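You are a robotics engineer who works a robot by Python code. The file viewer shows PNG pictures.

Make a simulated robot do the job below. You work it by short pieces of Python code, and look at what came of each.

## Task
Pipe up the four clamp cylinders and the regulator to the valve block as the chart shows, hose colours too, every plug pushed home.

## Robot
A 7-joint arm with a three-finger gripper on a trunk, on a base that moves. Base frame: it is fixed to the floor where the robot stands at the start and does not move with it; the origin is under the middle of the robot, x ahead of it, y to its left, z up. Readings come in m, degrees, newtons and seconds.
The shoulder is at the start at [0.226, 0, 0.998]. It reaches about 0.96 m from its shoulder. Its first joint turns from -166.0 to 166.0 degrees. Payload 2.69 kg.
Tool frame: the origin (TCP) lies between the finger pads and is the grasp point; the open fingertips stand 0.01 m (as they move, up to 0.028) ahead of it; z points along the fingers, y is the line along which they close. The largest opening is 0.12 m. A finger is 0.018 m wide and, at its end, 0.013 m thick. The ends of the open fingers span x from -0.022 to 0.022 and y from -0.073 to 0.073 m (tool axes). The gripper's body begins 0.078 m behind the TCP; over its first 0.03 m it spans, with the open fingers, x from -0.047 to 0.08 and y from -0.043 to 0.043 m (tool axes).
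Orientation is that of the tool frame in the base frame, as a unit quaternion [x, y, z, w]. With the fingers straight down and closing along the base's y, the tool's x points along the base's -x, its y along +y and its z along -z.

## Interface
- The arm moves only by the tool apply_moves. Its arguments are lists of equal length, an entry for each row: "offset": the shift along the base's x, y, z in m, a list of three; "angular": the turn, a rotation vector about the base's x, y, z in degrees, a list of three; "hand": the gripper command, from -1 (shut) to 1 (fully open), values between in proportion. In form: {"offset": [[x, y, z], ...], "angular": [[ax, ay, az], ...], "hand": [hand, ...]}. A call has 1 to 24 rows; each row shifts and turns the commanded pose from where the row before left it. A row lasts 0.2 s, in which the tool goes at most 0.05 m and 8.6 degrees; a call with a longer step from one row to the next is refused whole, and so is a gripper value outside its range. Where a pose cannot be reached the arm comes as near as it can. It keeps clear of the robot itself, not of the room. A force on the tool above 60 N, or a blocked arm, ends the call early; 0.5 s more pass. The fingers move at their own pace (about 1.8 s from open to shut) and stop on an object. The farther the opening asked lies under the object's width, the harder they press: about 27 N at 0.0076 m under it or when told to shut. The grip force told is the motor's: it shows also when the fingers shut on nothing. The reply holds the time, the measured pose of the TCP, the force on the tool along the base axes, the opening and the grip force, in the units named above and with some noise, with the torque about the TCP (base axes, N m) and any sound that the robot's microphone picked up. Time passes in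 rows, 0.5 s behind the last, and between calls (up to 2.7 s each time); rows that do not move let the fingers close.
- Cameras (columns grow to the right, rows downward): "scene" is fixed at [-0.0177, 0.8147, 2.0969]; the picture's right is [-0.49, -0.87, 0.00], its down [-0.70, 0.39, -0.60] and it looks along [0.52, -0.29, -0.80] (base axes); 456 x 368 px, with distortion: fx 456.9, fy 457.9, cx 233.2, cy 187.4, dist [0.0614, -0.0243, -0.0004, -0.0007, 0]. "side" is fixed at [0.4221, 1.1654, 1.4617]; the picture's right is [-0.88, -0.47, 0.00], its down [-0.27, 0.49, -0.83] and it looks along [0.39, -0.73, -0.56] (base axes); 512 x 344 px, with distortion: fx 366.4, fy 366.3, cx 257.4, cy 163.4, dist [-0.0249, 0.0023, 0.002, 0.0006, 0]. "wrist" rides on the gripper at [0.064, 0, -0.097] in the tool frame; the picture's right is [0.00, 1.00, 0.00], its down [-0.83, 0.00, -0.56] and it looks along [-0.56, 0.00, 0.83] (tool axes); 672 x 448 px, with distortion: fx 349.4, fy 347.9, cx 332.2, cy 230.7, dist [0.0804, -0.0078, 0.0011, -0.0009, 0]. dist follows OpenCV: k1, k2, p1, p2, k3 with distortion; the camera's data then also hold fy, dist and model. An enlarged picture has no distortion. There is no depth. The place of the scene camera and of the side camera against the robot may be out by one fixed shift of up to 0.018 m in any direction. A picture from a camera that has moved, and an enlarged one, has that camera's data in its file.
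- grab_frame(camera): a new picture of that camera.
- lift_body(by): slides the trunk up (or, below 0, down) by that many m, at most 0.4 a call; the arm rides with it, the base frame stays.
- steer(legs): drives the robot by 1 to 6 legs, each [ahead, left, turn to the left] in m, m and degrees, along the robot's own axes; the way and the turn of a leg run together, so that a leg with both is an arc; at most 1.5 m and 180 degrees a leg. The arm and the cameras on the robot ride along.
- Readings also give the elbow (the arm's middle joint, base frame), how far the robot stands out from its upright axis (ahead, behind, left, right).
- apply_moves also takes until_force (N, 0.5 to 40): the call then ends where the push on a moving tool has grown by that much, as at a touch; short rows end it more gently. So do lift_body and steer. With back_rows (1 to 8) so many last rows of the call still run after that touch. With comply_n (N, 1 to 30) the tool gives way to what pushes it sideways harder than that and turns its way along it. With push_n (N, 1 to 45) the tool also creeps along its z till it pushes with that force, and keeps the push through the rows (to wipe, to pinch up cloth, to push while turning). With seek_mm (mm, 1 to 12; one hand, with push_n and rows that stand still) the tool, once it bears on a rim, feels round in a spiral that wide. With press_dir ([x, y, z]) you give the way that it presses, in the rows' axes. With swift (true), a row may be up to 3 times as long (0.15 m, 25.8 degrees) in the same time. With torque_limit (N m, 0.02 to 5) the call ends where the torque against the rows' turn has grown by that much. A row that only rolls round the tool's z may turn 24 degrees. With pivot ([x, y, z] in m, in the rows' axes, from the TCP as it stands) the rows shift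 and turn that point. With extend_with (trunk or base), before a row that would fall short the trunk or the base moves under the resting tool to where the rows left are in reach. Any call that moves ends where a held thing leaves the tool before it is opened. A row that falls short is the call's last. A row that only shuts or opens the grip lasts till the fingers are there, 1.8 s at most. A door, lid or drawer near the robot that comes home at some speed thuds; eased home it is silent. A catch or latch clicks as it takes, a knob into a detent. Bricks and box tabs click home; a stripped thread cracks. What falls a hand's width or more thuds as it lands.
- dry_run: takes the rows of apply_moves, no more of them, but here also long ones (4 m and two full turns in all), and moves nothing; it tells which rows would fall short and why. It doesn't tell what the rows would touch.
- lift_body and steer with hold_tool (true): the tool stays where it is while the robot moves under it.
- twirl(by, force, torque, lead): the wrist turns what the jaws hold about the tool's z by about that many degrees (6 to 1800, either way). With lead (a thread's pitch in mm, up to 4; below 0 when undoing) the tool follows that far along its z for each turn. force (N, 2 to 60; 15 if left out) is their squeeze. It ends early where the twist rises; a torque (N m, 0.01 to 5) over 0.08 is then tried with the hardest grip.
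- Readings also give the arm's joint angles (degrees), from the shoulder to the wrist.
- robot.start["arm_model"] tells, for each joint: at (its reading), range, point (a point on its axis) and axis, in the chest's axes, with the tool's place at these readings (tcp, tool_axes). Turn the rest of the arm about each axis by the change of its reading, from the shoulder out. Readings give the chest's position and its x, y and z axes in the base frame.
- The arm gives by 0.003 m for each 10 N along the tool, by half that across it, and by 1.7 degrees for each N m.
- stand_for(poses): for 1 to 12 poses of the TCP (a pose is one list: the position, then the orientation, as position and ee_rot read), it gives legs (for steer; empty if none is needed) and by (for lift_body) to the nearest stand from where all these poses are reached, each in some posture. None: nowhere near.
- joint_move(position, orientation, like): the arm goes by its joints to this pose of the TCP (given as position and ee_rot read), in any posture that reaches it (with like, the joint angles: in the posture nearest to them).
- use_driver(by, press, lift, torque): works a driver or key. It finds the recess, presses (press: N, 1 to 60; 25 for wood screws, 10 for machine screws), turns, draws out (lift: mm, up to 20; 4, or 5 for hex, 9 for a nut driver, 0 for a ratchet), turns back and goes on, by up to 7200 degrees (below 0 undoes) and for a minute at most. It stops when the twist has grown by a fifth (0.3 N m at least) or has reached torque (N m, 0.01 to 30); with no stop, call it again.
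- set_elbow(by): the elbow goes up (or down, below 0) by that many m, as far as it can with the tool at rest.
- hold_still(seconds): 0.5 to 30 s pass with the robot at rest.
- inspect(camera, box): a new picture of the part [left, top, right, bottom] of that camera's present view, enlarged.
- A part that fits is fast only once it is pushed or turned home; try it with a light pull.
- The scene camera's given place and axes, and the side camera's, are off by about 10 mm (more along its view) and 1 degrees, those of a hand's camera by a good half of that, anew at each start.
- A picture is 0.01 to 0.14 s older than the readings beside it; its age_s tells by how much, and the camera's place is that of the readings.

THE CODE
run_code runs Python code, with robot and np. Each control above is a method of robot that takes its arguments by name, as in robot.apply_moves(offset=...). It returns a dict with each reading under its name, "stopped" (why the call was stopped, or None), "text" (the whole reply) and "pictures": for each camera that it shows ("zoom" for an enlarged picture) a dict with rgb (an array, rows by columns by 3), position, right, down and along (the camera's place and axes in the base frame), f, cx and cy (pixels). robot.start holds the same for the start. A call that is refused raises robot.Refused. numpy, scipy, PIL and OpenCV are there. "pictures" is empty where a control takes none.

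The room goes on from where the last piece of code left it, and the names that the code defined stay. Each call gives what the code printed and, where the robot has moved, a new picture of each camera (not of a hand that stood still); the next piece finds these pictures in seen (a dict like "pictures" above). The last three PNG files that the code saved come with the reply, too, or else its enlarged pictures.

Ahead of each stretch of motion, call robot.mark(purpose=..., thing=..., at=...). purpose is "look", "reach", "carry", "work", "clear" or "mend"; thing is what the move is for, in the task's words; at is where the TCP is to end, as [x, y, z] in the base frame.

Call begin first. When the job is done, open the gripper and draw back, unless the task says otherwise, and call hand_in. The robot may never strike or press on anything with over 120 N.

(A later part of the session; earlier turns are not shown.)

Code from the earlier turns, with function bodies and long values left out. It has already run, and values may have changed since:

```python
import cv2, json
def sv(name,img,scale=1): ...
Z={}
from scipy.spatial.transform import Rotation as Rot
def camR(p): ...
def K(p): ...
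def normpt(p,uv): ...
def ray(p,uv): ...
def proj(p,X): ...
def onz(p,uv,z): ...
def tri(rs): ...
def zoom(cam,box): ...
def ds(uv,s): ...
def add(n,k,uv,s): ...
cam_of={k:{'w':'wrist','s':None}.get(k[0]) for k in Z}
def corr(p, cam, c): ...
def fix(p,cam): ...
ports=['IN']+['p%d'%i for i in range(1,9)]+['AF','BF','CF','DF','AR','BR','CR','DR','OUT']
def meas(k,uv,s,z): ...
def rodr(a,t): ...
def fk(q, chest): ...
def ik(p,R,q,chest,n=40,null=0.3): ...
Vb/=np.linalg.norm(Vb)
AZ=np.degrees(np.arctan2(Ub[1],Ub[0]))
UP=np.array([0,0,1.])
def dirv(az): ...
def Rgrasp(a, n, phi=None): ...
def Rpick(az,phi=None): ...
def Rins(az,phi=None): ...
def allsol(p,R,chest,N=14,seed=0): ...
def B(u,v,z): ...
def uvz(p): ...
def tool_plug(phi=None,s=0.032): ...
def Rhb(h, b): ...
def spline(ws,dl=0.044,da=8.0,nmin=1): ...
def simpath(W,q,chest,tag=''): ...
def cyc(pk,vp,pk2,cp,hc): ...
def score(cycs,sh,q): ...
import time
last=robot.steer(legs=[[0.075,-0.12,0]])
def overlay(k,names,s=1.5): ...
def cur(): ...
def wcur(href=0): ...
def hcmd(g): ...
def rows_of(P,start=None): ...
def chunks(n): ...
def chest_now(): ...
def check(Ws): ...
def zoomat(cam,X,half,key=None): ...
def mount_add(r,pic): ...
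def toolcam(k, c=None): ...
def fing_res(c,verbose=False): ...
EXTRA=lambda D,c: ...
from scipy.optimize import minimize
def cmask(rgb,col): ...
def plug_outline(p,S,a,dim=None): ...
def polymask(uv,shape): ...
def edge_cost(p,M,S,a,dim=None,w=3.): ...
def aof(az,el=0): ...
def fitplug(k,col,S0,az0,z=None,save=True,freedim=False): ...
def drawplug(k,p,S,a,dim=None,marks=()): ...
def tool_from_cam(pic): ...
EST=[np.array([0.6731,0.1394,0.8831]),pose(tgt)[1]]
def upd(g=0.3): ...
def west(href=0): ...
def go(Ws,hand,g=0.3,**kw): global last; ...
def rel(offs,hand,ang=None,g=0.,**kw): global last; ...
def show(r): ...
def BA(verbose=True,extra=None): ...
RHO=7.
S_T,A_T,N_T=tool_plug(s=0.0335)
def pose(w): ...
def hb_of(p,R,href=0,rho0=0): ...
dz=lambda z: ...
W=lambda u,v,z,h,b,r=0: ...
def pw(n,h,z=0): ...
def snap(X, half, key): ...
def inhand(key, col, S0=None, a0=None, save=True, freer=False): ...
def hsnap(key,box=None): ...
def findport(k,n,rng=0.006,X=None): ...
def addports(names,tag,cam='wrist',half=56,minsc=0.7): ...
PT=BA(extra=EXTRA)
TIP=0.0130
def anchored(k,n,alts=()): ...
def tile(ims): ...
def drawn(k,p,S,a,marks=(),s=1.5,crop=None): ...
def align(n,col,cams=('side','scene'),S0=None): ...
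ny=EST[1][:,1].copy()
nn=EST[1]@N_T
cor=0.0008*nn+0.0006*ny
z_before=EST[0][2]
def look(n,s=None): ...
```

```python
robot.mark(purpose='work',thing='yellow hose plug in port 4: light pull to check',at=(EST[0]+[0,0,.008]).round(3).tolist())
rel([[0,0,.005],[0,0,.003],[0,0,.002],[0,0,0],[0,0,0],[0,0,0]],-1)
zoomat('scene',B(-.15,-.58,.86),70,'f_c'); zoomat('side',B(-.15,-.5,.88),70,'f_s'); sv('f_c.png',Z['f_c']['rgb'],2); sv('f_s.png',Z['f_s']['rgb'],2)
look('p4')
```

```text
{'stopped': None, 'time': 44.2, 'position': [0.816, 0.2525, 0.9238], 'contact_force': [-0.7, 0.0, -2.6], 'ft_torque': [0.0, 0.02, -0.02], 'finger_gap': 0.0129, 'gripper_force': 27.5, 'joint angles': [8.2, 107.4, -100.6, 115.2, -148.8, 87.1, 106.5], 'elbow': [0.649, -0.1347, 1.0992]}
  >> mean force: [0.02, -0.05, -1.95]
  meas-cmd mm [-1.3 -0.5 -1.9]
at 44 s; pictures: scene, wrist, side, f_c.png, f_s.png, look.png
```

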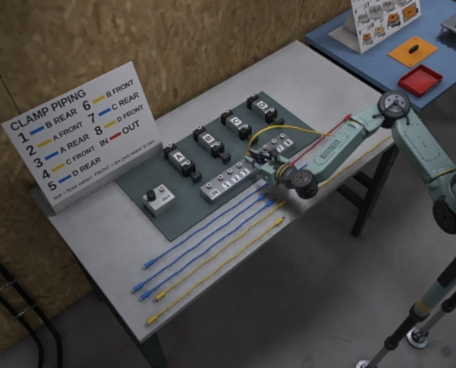

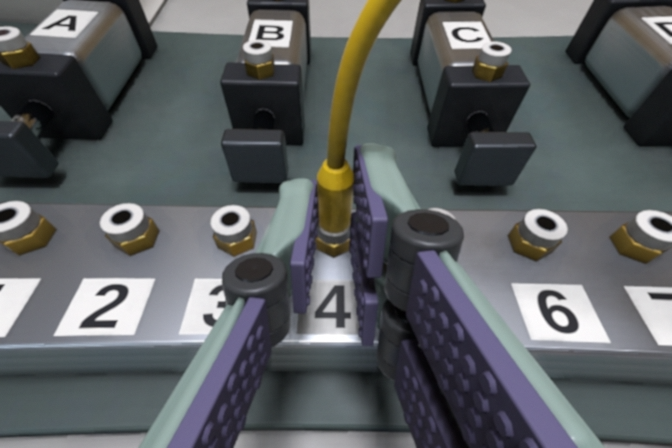

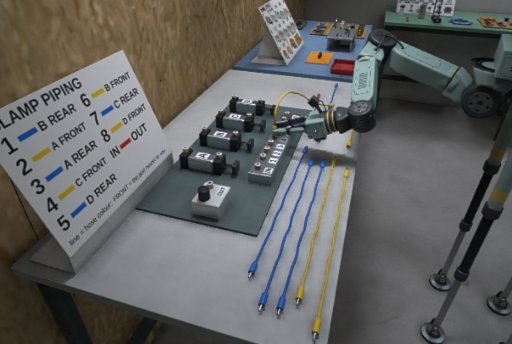

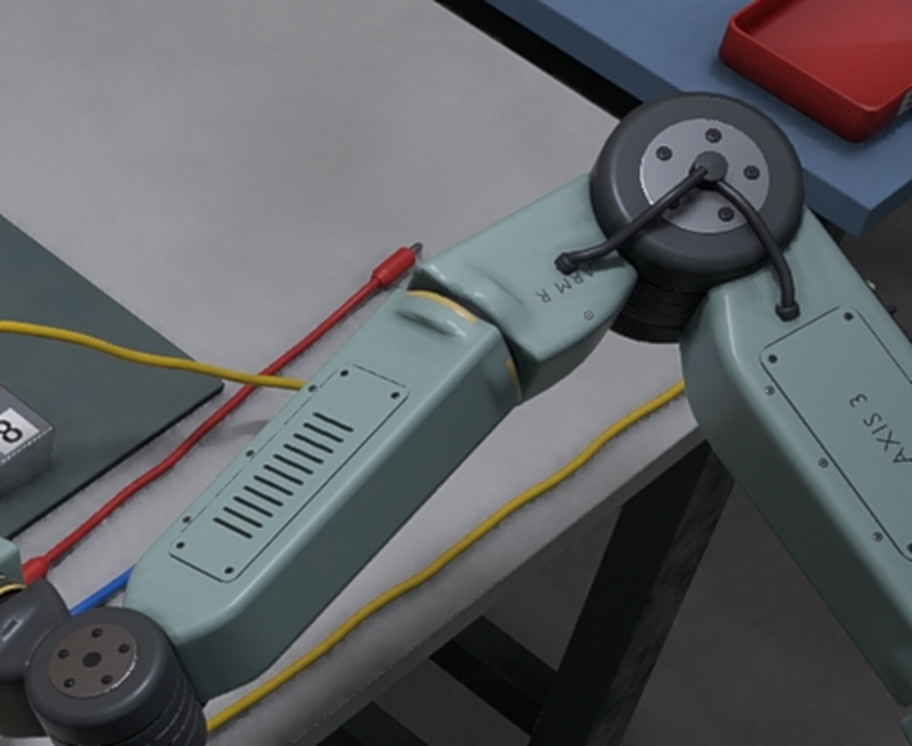

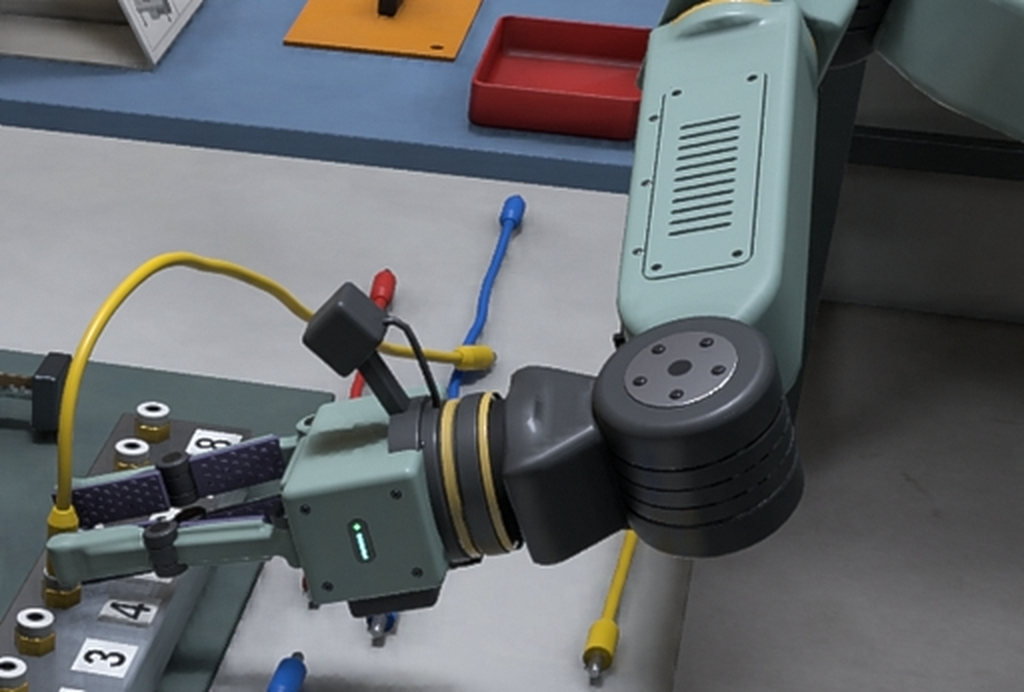

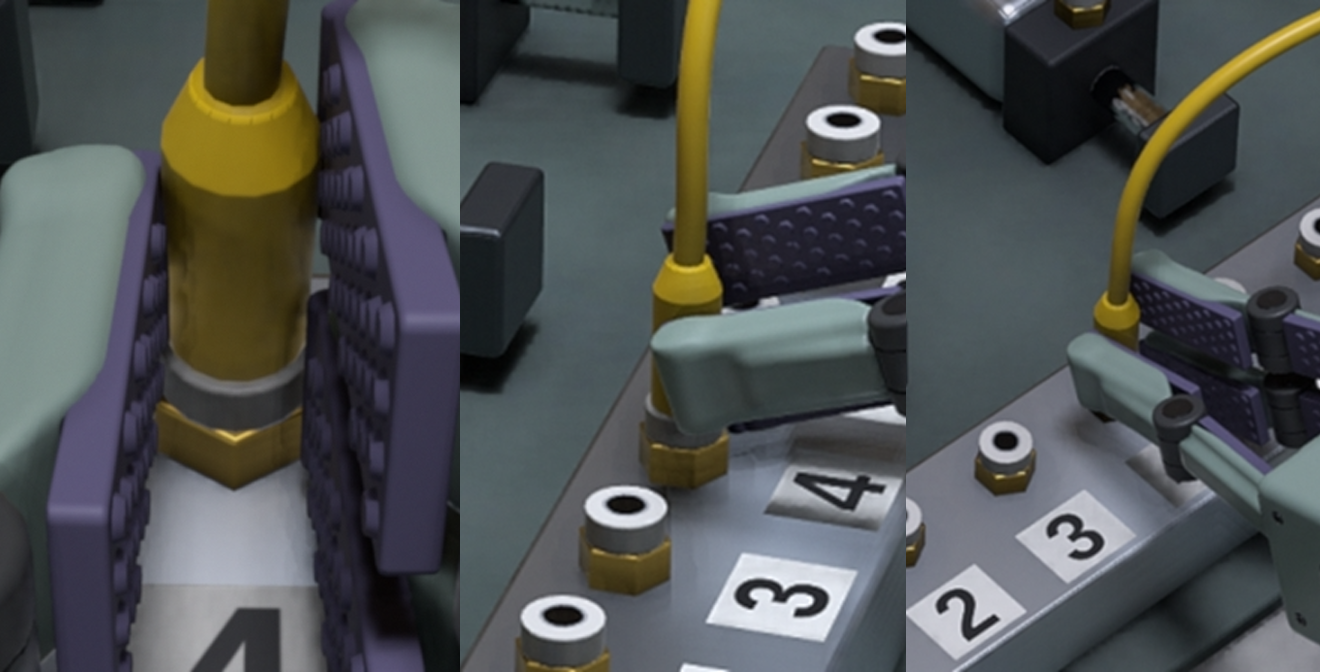

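```python
S=meas('f_s',(491,358),2,0.857); Rr=meas('f_s',(455,356),2,0.859); az=np.degrees(np.arctan2(*(S-Rr)[1::-1])); print(uvz(S),uvz(Rr),az)
zoomat('side',S,22,'f_s2'); S,az=fitplug('f_s2','y',S,az,z=0.857)
for uv in [(512,200),(500,260),(478,325),(455,385)]: print(uvz(meas('f_s',uv,2,0.853)))
```

```text
[-0.1367 -0.5433  0.857 ] [-0.1186 -0.5357  0.859 ] -146.42035334665678
fit f_s2 [ 0.7795 -0.1329  0.857 ] uv [-0.1355 -0.5454  0.857 ] h 26.0 score 0.39 []
[-0.1178 -0.7846  0.853 ]
[-0.123  -0.6887  0.853 ]
[-0.1235 -0.5933  0.853 ]
[-0.1225 -0.5129  0.853 ]
at 44 s; pictures: f_s2.png
```

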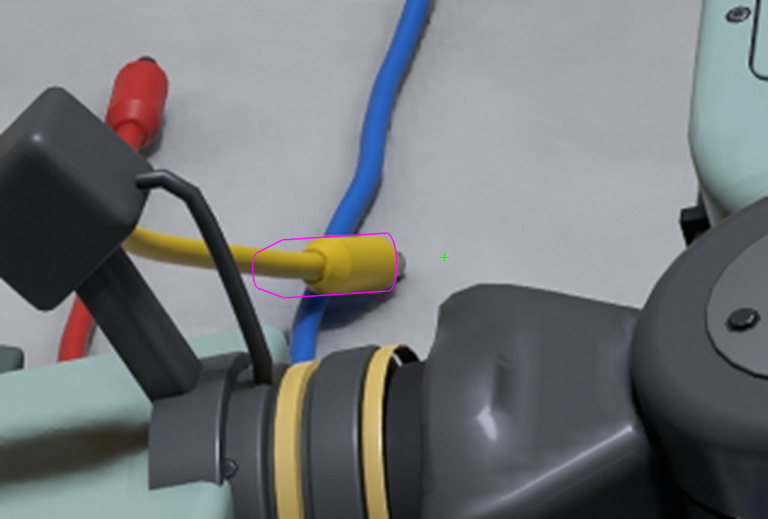

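```python
TZ=0.8500
def zrest(el):
    # shoulder height of a plug that touches the table with tip or shoulder
    e=np.radians(el); return TZ+max(0.0065*np.cos(e),TIP*np.sin(e)+0.002*np.cos(e),(TIP-.002)*np.sin(e)+0.003*np.cos(e),0.0065*np.cos(e)-0.024*np.sin(e))
def tipcost(p,G,S,a):
    return 0
def fitfree(keys,col,S0,az0,el0=0,freez=False,starts=None,name='ff',dzs=0.):
    V=[(k,fix(Z[k],cam_of[k]),cmask(Z[k]['rgb'],col)) for k in keys]; sc=[p['f']/np.linalg.norm(S0-p['position'])/1e3 for _,p,_ in V]
    un=lambda x: (np.array([x[0]/1e3,x[1]/1e3,zrest(x[3])+dzs+(x[4]/1e3 if freez else 0)]),aof(x[2],x[3]))
    levels=[]
    for sg,w,st in ((1.0,1.6,2.5),(.35,.6,1.),(.15,.3,.4)): levels.append(([cv2.GaussianBlur(m,(0,0),max(sg*c,.5)) for (_,_,m),c in zip(V,sc)],w,st))
    def run(x,lv):
        for Ms,w,st in lv:
            f=lambda x: sum(edge_cost(p,m,*un(x),None,max(w*c,1.)) for (k,p,_),m,c in zip(V,Ms,sc))
            s=minimize(f,x,method='Nelder-Mead',options=dict(initial_simplex=np.r_[[x],x+np.diag([1,1,3,3,1][:len(x)])*st],xatol=.05,fatol=3e-4,maxfev=500)); x=s.x
        return s.fun,x
    R_=[run(np.array([S0[0]*1e3,S0[1]*1e3,a_,e_]+([max(0,(S0[2]-zrest(e_))*1e3)] if freez else []),float),levels[:2]) for a_,e_ in (starts or [(az0,el0)])]
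    fun,x=run(min(R_,key=lambda r:r[0])[1],levels[2:]); S,a=un(x)
    print('plug',S.round(4),'uvz',uvz(S),'h %.1f el %.1f above rest %.1f mm'%((x[2]-AZ)%360-180,x[3],(S[2]-zrest(x[3]))*1e3),'scores',[round(float(-edge_cost(p,m,S,a,None,max(.3*c,1.))),2) for (k,p,_),m,c in zip(V,levels[2][0],sc)])
    sv(name+'.png',tile([drawn(k,p,S,a,[],1.5 if cam_of[k]=='wrist' else 2,crop=None if len(V)==1 else 330 if len(V)==2 else 240) for k,p,_ in V]))
    return S,x[2],x[3]
S,az,el=fitfree(['f_s2'],'y',S,az,starts=[(a,e) for a in (-100,-115,-130) for e in (10,25,40)])
```

```text
plug [ 0.7825 -0.1314  0.8565] uvz [-0.1323 -0.5445  0.8565] h 69.5 el 19.4 above rest 0.0 mm scores [0.47]
at 44 s; pictures: ff.png
```

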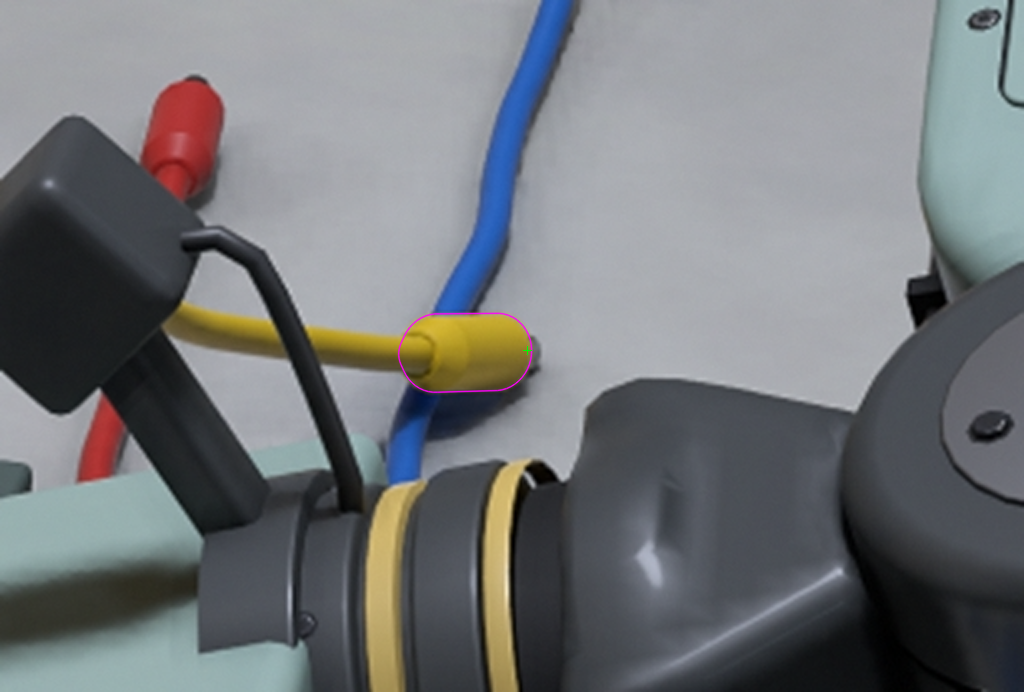

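```python
OPEN=hcmd(0.023)
def hof(az): return (az-AZ)%360-180
def release_to(mid,hov,thing,tgt,back=0.045,dl=0.044):
    w0=west(mid[0][3] if mid else hov[3]); w0[5]=0; d=dirv(AZ+w0[3])
    w1=w0+np.r_[-back*d+[0,0,0.012],0,0,0]
    Ws=spline([w0,w1]+list(mid)+[hov],dl=dl); check(Ws)
    robot.mark(purpose='clear',thing='seated plug: let go and draw back',at=pose(w1)[0].round(3).tolist())
    if not go([w0-dz(0.002),w0-dz(0.002),w0+np.r_[-0.012*d,0,0,0]],OPEN): return False
    robot.mark(purpose='reach',thing=thing,at=pose(tgt)[0].round(3).tolist())
    return go(Ws,OPEN)
tgt=np.r_[S,hof(az),el,0]; hov=tgt+dz(0.035)
release_to([W(-0.14,-0.33,0.95,35,55)],hov,'yellow hose, second plug (for C front)',tgt)
snap(tgt[:3],110,'f_w'); zoomat('side',S,22,'f_s2'); zoomat('scene',S,26,'f_c2')
S,az,el=fitfree(['f_w','f_s2','f_c2'],'y',S,az,el)
```

```text
model 14 err 0.0000 q [ 53. 104. -78. 102. -73.  98. -29.] minmarg [111.  14.  48.  11.  17.  17.  63.] elbow zmin 1.06 maxstep 14.0
dry: every row is in reach
{'stopped': None, 'time': 45.3, 'position': [0.805, 0.2499, 0.9248], 'contact_force': [-0.6, -0.7, 0.7], 'ft_torque': [-0.02, -0.02, -0.01], 'finger_gap': 0.0226, 'gripper_force': 0.1, 'joint angles': [8.6, 107.5, -100.1, 117.3, -148.5, 88.8, 107.1], 'elbow': [0.6456, -0.1358, 1.1026]}
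  meas-cmd mm [-0.5 -0.7 -0.9] deg [-0.21  0.62 -0.15]
{'stopped': None, 'time': 48.6, 'position': [0.7823, -0.1203, 0.9204], 'contact_force': [0.3, 0.7, 0.0], 'ft_torque': [-0.02, -0.01, 0.0], 'finger_gap': 0.0226, 'gripper_force': 0.0, 'joint angles': [53.0, 102.5, -76.2, 101.9, -74.4, 100.4, -28.5], 'elbow': [0.5403, -0.3769, 1.0822]}
  meas-cmd mm [-2.2 -0.5 -3. ] deg [-0.03  0.2   0.07]
plug [ 0.7838 -0.1361  0.8562] uvz [-0.1319 -0.5494  0.8562] h 67.4 el 17.1 above rest 0.0 mm scores [0.5, 0.05, 0.4]
at 49 s; pictures: scene, wrist, side, ff.png
```

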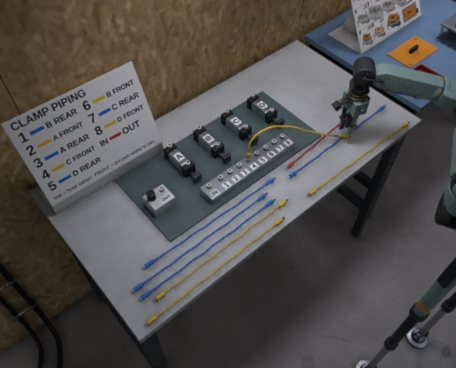

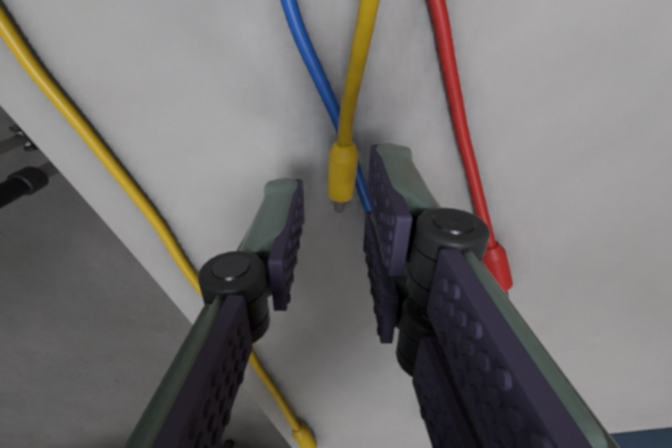

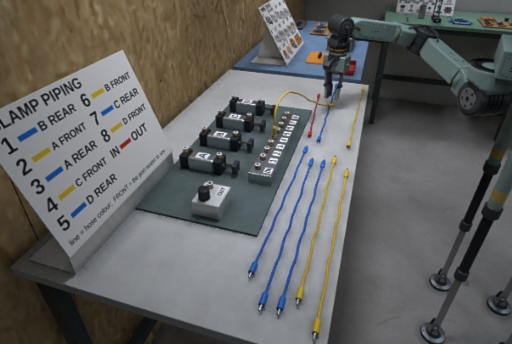

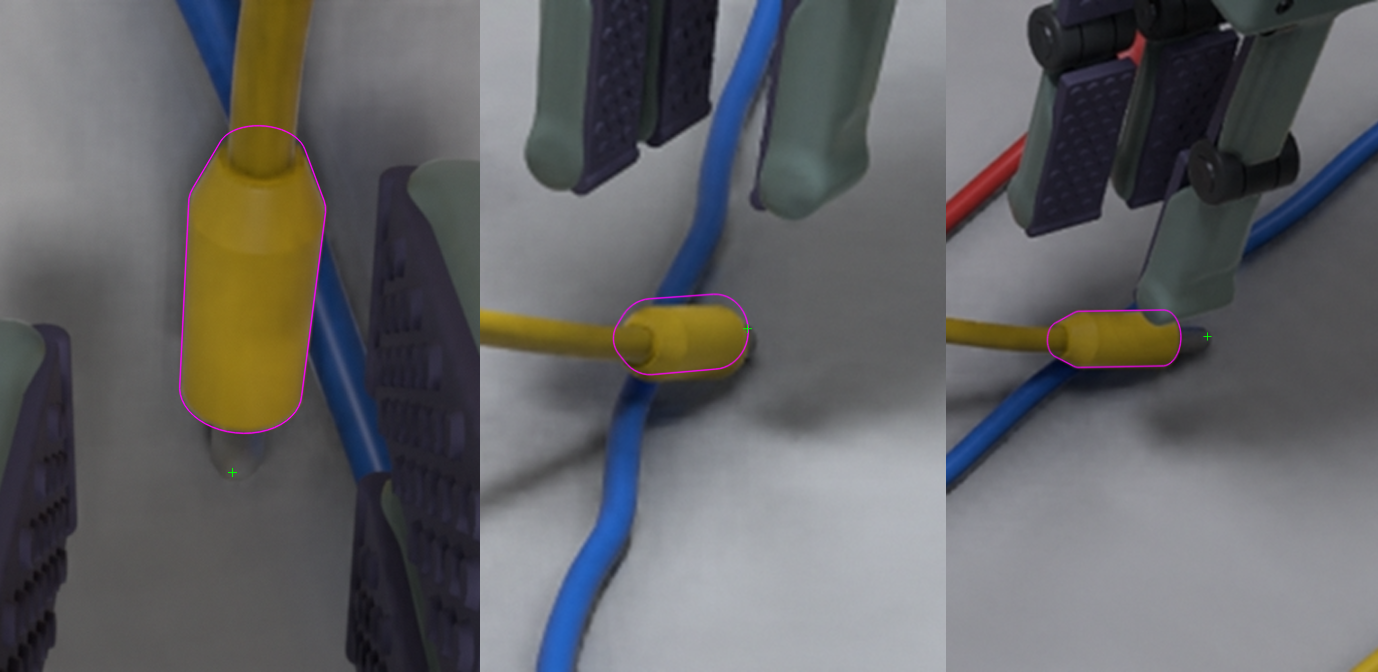

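```python
TZ=0.8488
def fitfree(keys,col,S0,az0,el0=0,freez=False,starts=None,name='ff',dzs=0.):
    V=[(k,fix(Z[k],cam_of[k]),cmask(Z[k]['rgb'],col)) for k in keys]; sc=[p['f']/np.linalg.norm(S0-p['position'])/1e3 for _,p,_ in V]
    nb=5 if freez else 4; nv=len(V)-1
    un=lambda x: (np.array([x[0]/1e3,x[1]/1e3,zrest(x[3])+dzs+(x[4]/1e3 if freez else 0)]),aof(x[2],x[3]))
    def cam(i,x):
        p=V[i][1]
        if i==0: return p
        q=dict(p); o=x[nb+2*(i-1):nb+2*i]; q['cx']=p['cx']+o[0]*sc[i]; q['cy']=p['cy']+o[1]*sc[i]; return q
    levels=[([cv2.GaussianBlur(m,(0,0),max(sg*c,.5)) for (_,_,m),c in zip(V,sc)],w,st) for sg,w,st in ((1.0,1.6,2.5),(.35,.6,1.),(.15,.3,.4))]
    def run(x,lv):
        for Ms,w,st in lv:
            f=lambda x: sum(edge_cost(cam(i,x),Ms[i],*un(x),None,max(w*sc[i],1.)) for i in range(len(V)))+0.002*(x[nb:]**2).sum()
            for rep in range(2 if nv else 1):
                s=minimize(f,x,method='Nelder-Mead',options=dict(initial_simplex=np.r_[[x],x+np.diag(([1,1,3,3]+[1]*9)[:len(x)])*st/(rep+1)],xatol=.05,fatol=3e-4,maxfev=350)); x=s.x
        return s.fun,x
    R_=[run(np.array([S0[0]*1e3,S0[1]*1e3,a_,e_]+([max(0,(S0[2]-zrest(e_))*1e3)] if freez else [])+[0,0]*nv,float),levels[:2]) for a_,e_ in (starts or [(az0,el0)])]
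    fun,x=run(min(R_,key=lambda r:r[0])[1],levels[2:]); S,a=un(x)
    print('plug',S.round(4),'uvz',uvz(S),'h %.1f el %.1f above rest %.1f mm'%(hof(x[2]),x[3],(S[2]-zrest(x[3]))*1e3),'shifts',x[nb:].round(1),'scores',[round(float(-edge_cost(cam(i,x),levels[2][0][i],S,a,None,max(.3*sc[i],1.))),2) for i in range(len(V))])
    sv(name+'.png',tile([drawn(k,cam(i,x),S,a,[],1.5 if cam_of[k]=='wrist' else 2,crop=None if len(V)==1 else 330 if len(V)==2 else 240) for i,(k,p,_) in enumerate(V)]))
    return S,x[2],x[3]
t=time.time(); S,az,el=fitfree(['f_w','f_s2','f_c2'],'y',S,az,el); print(time.time()-t)
```

```text
plug [ 0.7839 -0.1364  0.8552] uvz [-0.1318 -0.5497  0.8552] h 67.8 el 19.1 above rest 0.0 mm shifts [ 0.2  1.1 -0.1 -0. ] scores [0.57, 0.5, 0.48]
5.140238285064697
at 49 s; pictures: ff.png
```

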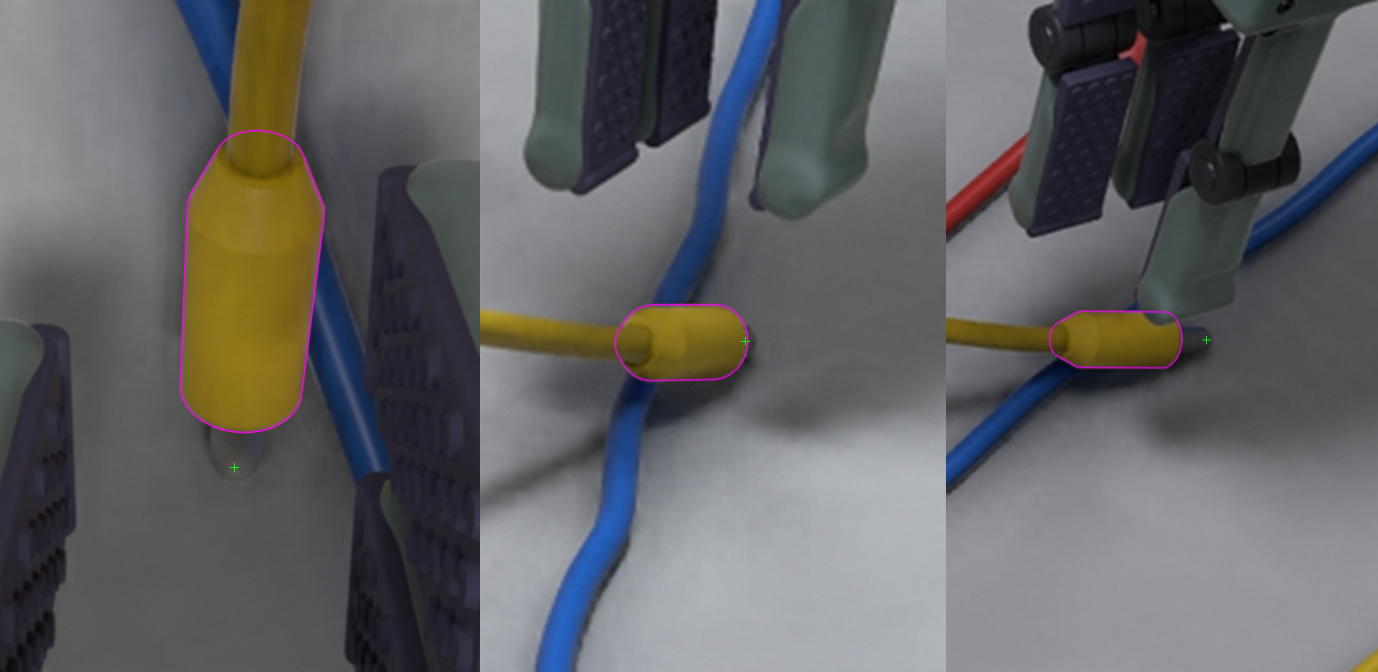

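```python
def grab_raised(S,az,el,thing,deeper=0.001,href=None):
    h=hof(az); h0=west(h)[3] if href is None else href
    tgt=np.r_[S,h,el,0]; tgt[:3]+=deeper*(pose(tgt)[1]@N_T)
    robot.mark(purpose='reach',thing=thing,at=pose(tgt)[0].round(3).tolist())
    ok=go([tgt+dz(z) for z in (0.018,0.007,0.001,0,0,0,0)],[OPEN]*4+[hcmd(.017),-1,-1]); return ok
grab_raised(S,az,el,'yellow hose, second plug (for C front)')
hsnap('ih'); inhand('ih','y')
```

```text
{'stopped': None, 'time': 50.9, 'position': [0.786, -0.1242, 0.8862], 'contact_force': [0.4, 0.0, 0.6], 'ft_torque': [-0.01, 0.01, -0.02], 'finger_gap': 0.0134, 'gripper_force': 27.5, 'joint angles': [53.6, 100.2, -79.4, 103.4, -77.5, 97.7, -27.1], 'elbow': [0.539, -0.3826, 1.0654]}
  >> mean force: [-0.17, -0.17, -0.19]
  meas-cmd mm [-0.4  0.1  0.1] deg [0.19 0.07 0.26]
in hand: along,y,n (mm), pitch,yaw [ 1.9  -0.6   0.65 -0.85  1.51] score 0.54
at 51 s; pictures: scene, wrist, side, ih.png
```

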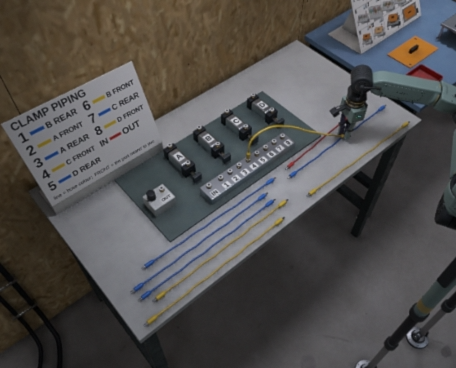

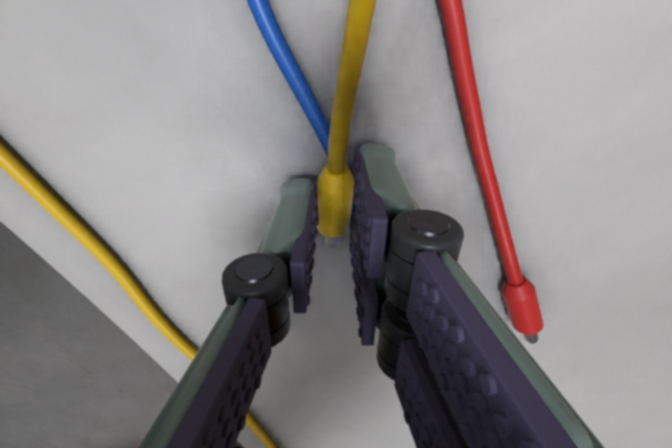

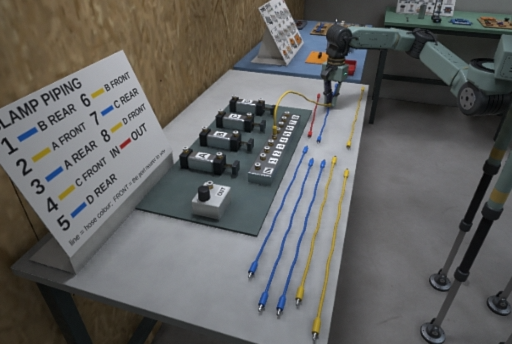

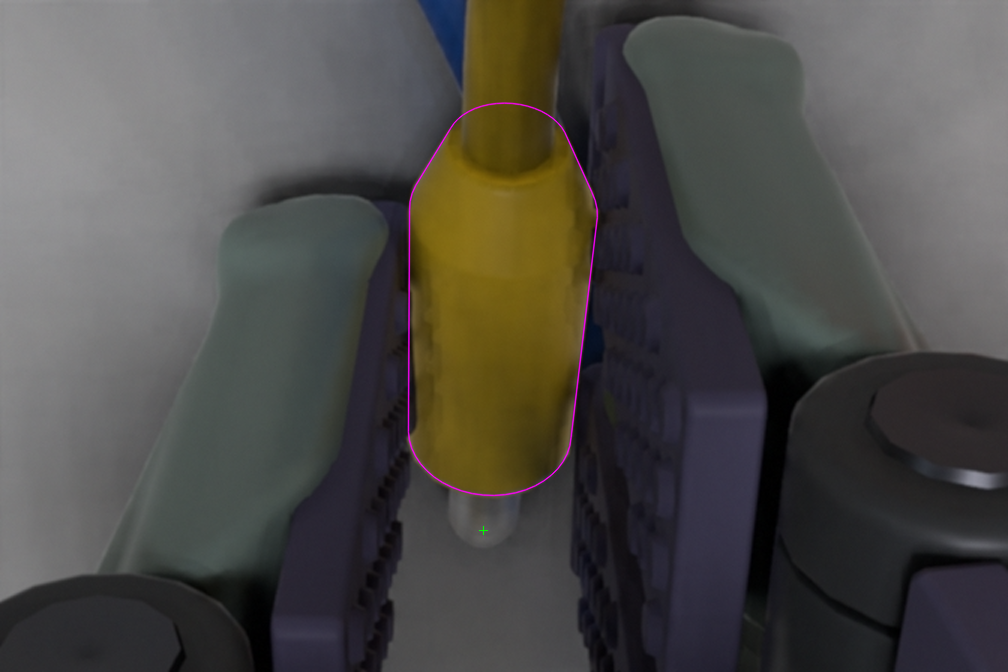

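```python
robot.mark(purpose='carry',thing='yellow hose, plug to C front',at=pose(pw('CF',35))[0].round(3).tolist())
w0=west(68); go([w0+dz(z) for z in (0.004,0.014,0.03)],-1)
hsnap('ih'); inhand('ih','y')
end=pw('CF',35,0.025); w0=west(68)
Ws=spline([w0,W(0.0,-0.42,0.975,55,60),W(0.095,-0.285,0.97,38,87),end+dz(0.008),end],dl=0.035); check(Ws)
```

```text
{'stopped': None, 'time': 52.0, 'position': [0.787, -0.1245, 0.9159], 'contact_force': [-0.5, -0.4, -0.2], 'ft_torque': [0.02, 0.01, 0.02], 'finger_gap': 0.0134, 'gripper_force': 27.2, 'joint angles': [53.2, 102.4, -77.0, 101.6, -75.0, 99.8, -27.7], 'elbow': [0.5366, -0.377, 1.0783]}
  meas-cmd mm [ 0.7 -0.2 -0.2] deg [0.13 0.05 0.18]
in hand: along,y,n (mm), pitch,yaw [ 2.89 -0.63  1.3  -1.59  1.55] score 0.52
model 12 err 0.0000 q [  34.   83.  -78.  101. -126.   37.   33.] minmarg [111.  21.  69.  46.  38.  18. 139.] elbow zmin 0.96 maxstep 14.0
dry: every row is in reach
at 52 s; pictures: scene, wrist, side, ih.png
```

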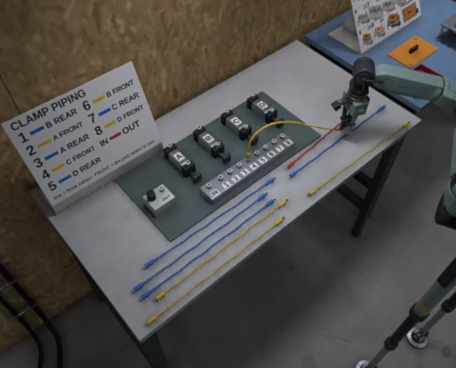

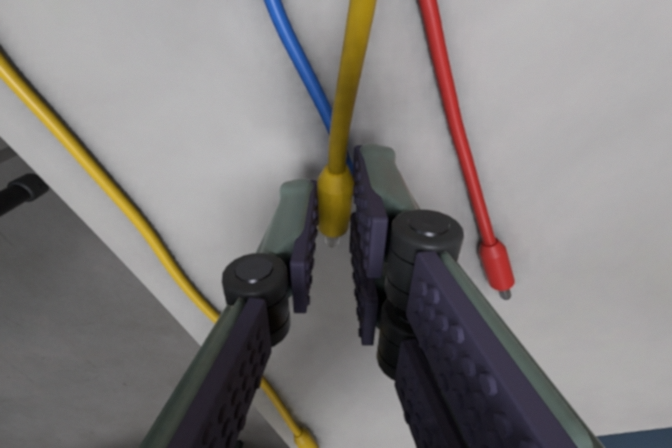

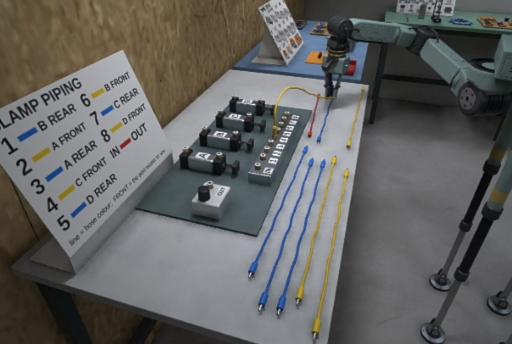

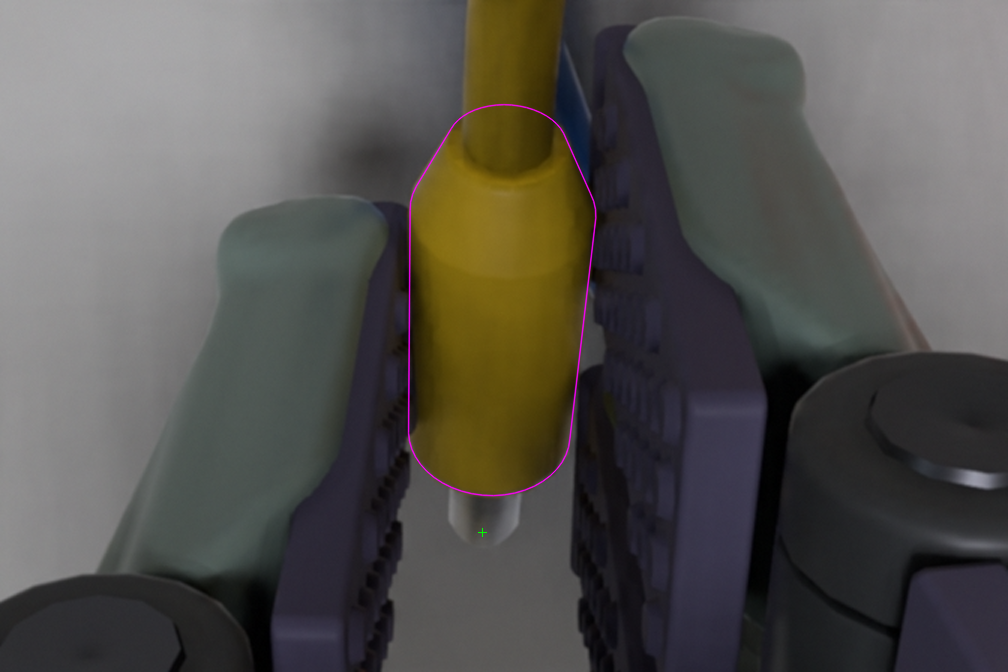

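```python
go(Ws,-1)
def yawprior(): pass
Sg,ag=align('CF','y')
```

```text
{'stopped': None, 'time': 54.9, 'position': [0.9482, 0.1757, 0.9638], 'contact_force': [0.2, 0.2, -0.9], 'ft_torque': [-0.03, 0.02, -0.04], 'finger_gap': 0.0134, 'gripper_force': 27.1, 'joint angles': [33.1, 80.5, -75.3, 100.8, -126.3, 40.3, 30.3], 'elbow': [0.6165, -0.2865, 0.9469]}
  meas-cmd mm [-1.1  0.5  1. ] deg [-0.11  0.4  -0.08]
  anchor al_wrist CF shift mm [-0.8  0.9  0. ] sc 1.01
  anchor al_side CR shift mm [ 0.   0.1 -0.1] sc 1.35
  anchor al_scene CF shift mm [-0.1  0.  -0.1] sc 1.19
in hand along,y,n mm / pitch,yaw [-0.5  -0.27 -1.18 -1.06  1.2 ] scores [np.float64(0.29), np.float64(0.31), np.float64(0.22)]
tip - hole: n -1.6 y -2.1 z 12.8 mm; lean n -1.2 y -1.3 deg
at 58 s; pictures: scene, wrist, side, al.png
```

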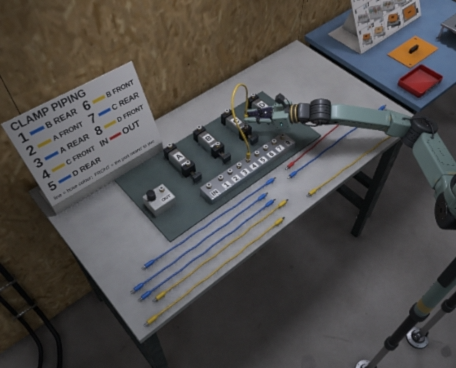

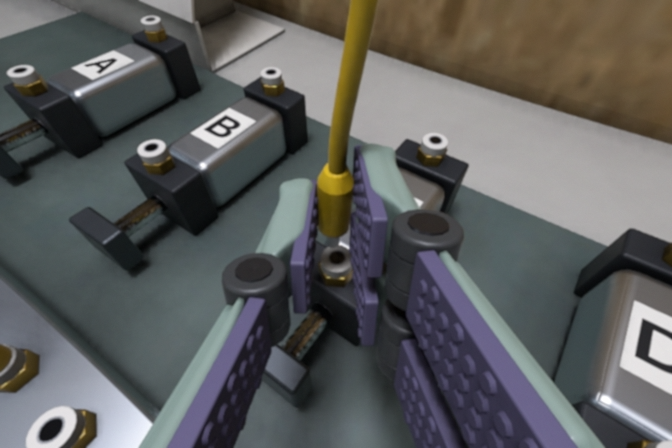

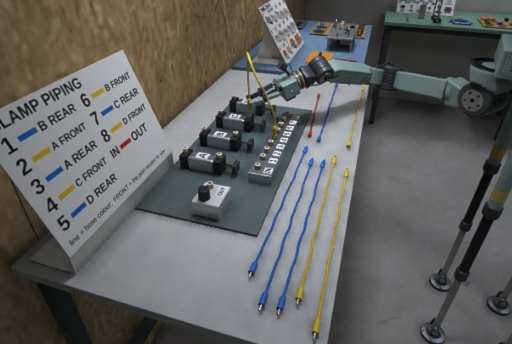

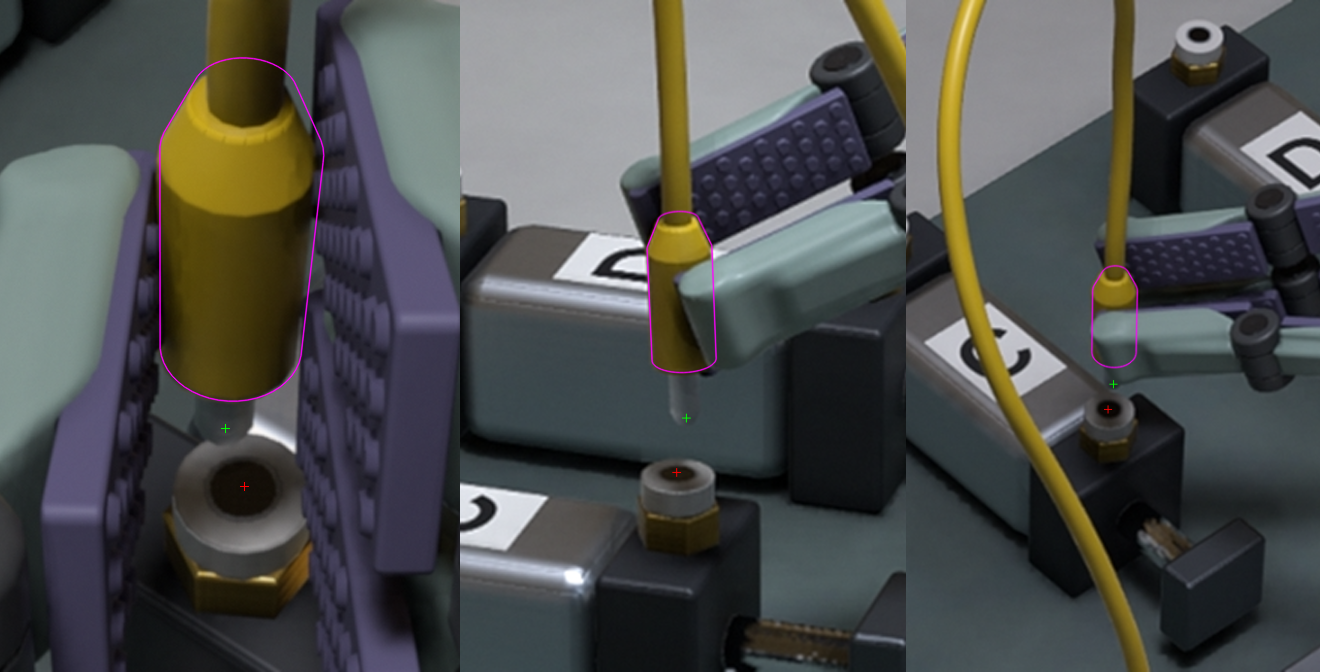

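```python
def goP(P,hand,**kw):
    global last
    off,ang=rows_of(P,tuple(EST)); last=robot.apply_moves(offset=off,angular=ang,hand=[float(hand)]*len(P),**kw); show(last)
    EST[0],EST[1]=P[-1]
    if last['stopped']: 
        p,R=cur(); EST[0]=np.array([EST[0][0],EST[0][1],p[2]])
    return last
def insert(n,S,a,thing,extra=(0,0),tilt=1.):
    tip=S+TIP*a; ny=EST[1][:,1]; nn=EST[1]@N_T; tip=tip-(extra[0]*nn+extra[1]*ny)/1e3
    dR=Rot.from_rotvec(np.cross(a,-UP)*tilt).as_matrix(); R=dR@EST[1]; off=dR@(EST[0]-tip); at=lambda z: (PT[n]+[0,0,z]+off,R)
    zseat=at(-TIP)[0][2]
    robot.mark(purpose='work',thing=thing+': push home in '+n,at=at(-TIP)[0].round(3).tolist())
    r=goP([at(z) for z in (.007,.004,.002,0,-.002,-.004,-.006,-.008)],-1,until_force=6)
    left=r['position'][2]-zseat; print('  to go mm %.1f'%(left*1e3))
    if r['stopped'] and left>0.0085: print('RIM?'); look(n); return False
    return push(n,zseat,thing)
def push(n,zseat,thing,over=0.008):
    d=EST[0][2]-zseat+over; k=int(np.ceil(d/0.0018))
    r=rel([[0,0,-d/k]]*k,-1,until_force=25); sn='snap' in r['text'] or 'click' in r['text']; print('  to go mm %.1f'%((r['position'][2]-zseat)*1e3),'SNAP' if sn else 'no snap')
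    if not sn: look(n); return False
    robot.mark(purpose='work',thing=thing+': light pull to check',at=[round(float(v),3) for v in (EST[0][0],EST[0][1],zseat+.002)])
    d=r['position'][2]+0.0032-EST[0][2]
    r=rel([[0,0,d*.5],[0,0,d*.3],[0,0,d*.2],[0,0,0],[0,0,0]],-1); look(n); return True
insert('CF',Sg,ag,'yellow hose plug',extra=(0,0.2))
```

```text
{'stopped': None, 'time': 60.1, 'position': [0.9489, 0.1747, 0.9445], 'contact_force': [-1.2, 1.9, 3.8], 'ft_torque': [0.09, -0.03, 0.04], 'finger_gap': 0.0134, 'gripper_force': 26.8, 'joint angles': [33.6, 77.4, -76.5, 101.5, -131.4, 38.6, 30.5], 'elbow': [0.6124, -0.2872, 0.9268]}
  to go mm 7.6
{'stopped': None, 'time': 61.9, 'position': [0.9502, 0.1753, 0.9384], 'contact_force': [-0.3, 1.9, 12.3], 'ft_torque': [0.24, -0.18, 0.06], 'finger_gap': 0.0134, 'gripper_force': 26.4, 'joint angles': [33.8, 75.9, -76.9, 101.6, -133.0, 37.6, 30.3], 'elbow': [0.6105, -0.2853, 0.9175]}
  >> heard: snap
  meas-cmd mm [-0.5  0.4  9.5]
  to go mm 1.5 SNAP
{'stopped': None, 'time': 63.0, 'position': [0.9498, 0.1759, 0.9383], 'contact_force': [-2.2, 0.7, -5.7], 'ft_torque': [-0.07, 0.14, 0.04], 'finger_gap': 0.0134, 'gripper_force': 26.4, 'joint angles': [33.6, 77.6, -77.3, 101.3, -131.1, 38.6, 30.8], 'elbow': [0.6129, -0.2868, 0.9296]}
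  >> mean force: [-2.57, 0.03, -6.04]
  meas-cmd mm [-0.9  1.  -3.3]
at 63 s; pictures: scene, wrist, side, look.png
```

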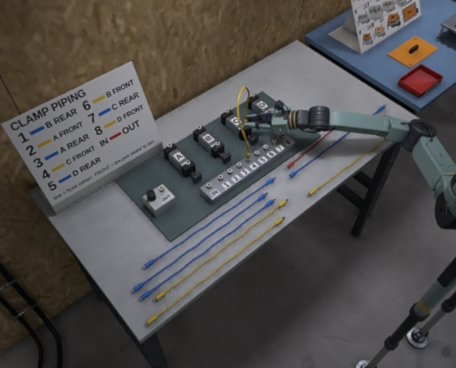

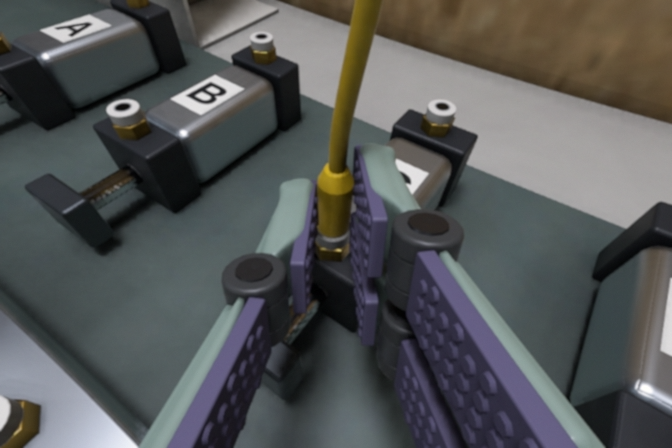

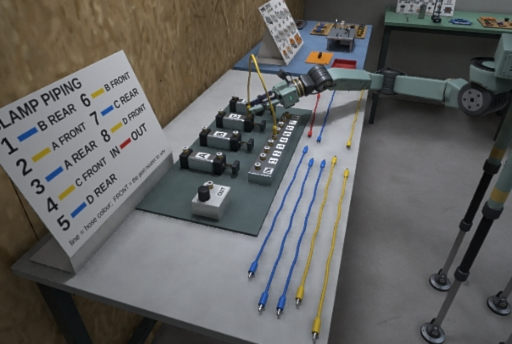

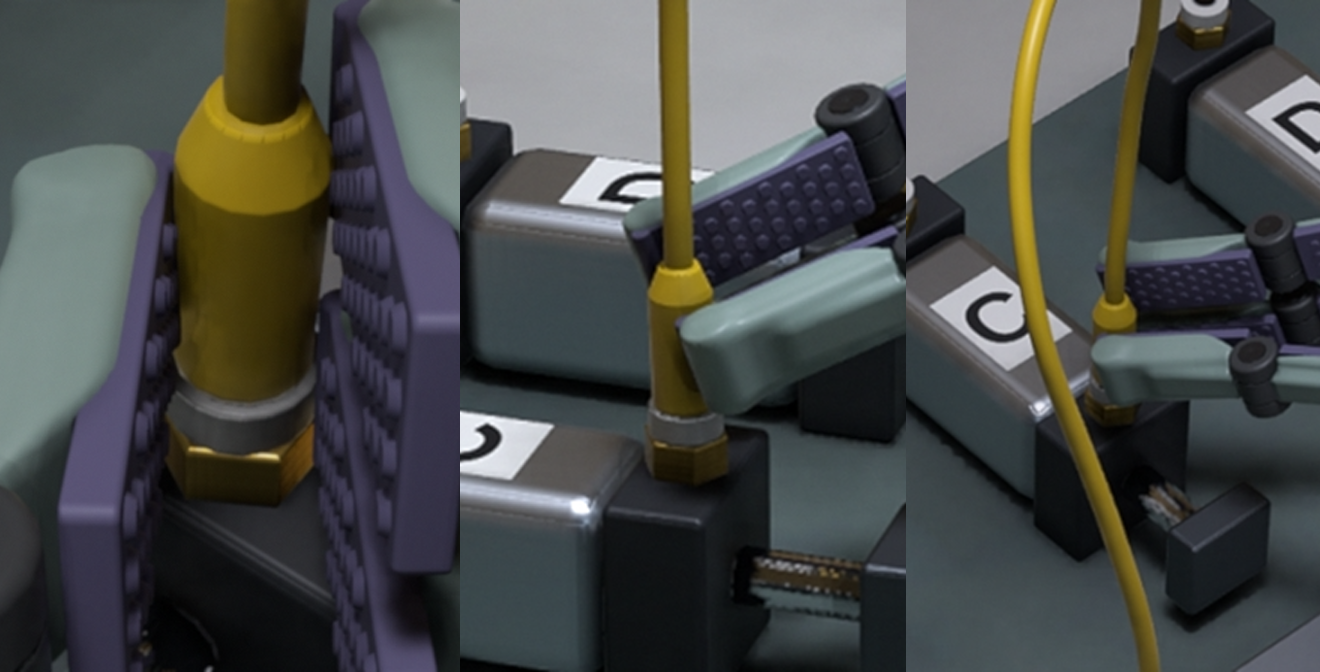

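```python
ZP=0.8552; ZTOUCH=0.8566
S=PT['b4i']-TIP*Vb; zoomat('side',S,22,'f_s2'); S,az=fitplug('f_s2','b',S,AZ+90,save=False)
tgt=np.r_[S[:2],ZTOUCH,hof(az),0,RHO]; hov=tgt+dz(0.035)
release_to([W(-0.05,-0.30,0.965,-15,50,2)],hov,'blue hose, first plug (for port 5)',tgt)
snap(tgt[:3],110,'f_w'); S,az=fitplug('f_w','b',S,az)
```

```text
fit f_s2 [0.7338 0.1544 0.8552] uv [-0.1264 -0.2546  0.8552] h -89.1 score 0.61 []
model 19 err 0.0122 q [ 29. 106. -83.  96. -58.  82. 147.] minmarg [135.  12.  64.  29.   0.  10.  25.] elbow zmin 0.95 maxstep 13.0
dry: every row is in reach
Traceback (most recent call last):
  File "code43", line 5, in <module>
    release_to([W(-0.05,-0.30,0.965,-15,50,2)],hov,'blue hose, first plug (for port 5)',tgt)
    ~~~~~~~~~~^^^^^^^^^^^^^^^^^^^^^^^^^^^^^^^^^^^^^^^^^^^^^^^^^^^^^^^^^^^^^^^^^^^^^^^^^^^^^^
  File "code37", line 9, in release_to
    if not go([w0-dz(0.002),w0-dz(0.002),w0+np.r_[-0.012*d,0,0,0]],OPEN): return False
           ~~^^^^^^^^^^^^^^^^^^^^^^^^^^^^^^^^^^^^^^^^^^^^^^^^^^^^^^^^^^^
  File "code22", line 12, in go
    off,ang=rows_of(P[a:b],tuple(EST)); last=robot.apply_moves(offset=off,angular=ang,hand=[float(x) for x in H[a:b]],**kw); show(last)
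                                             ~~~~~~~~~~~~~~~~~^^^^^^^^^^^^^^^^^^^^^^^^^^^^^^^^^^^^^^^^^^^^^^^^^^^^^^^^^^^^^
Refused: row 1 steps farther than a row can; nothing moved
at 63 s; pictures: scene, wrist, side, 196_zoom.png
```

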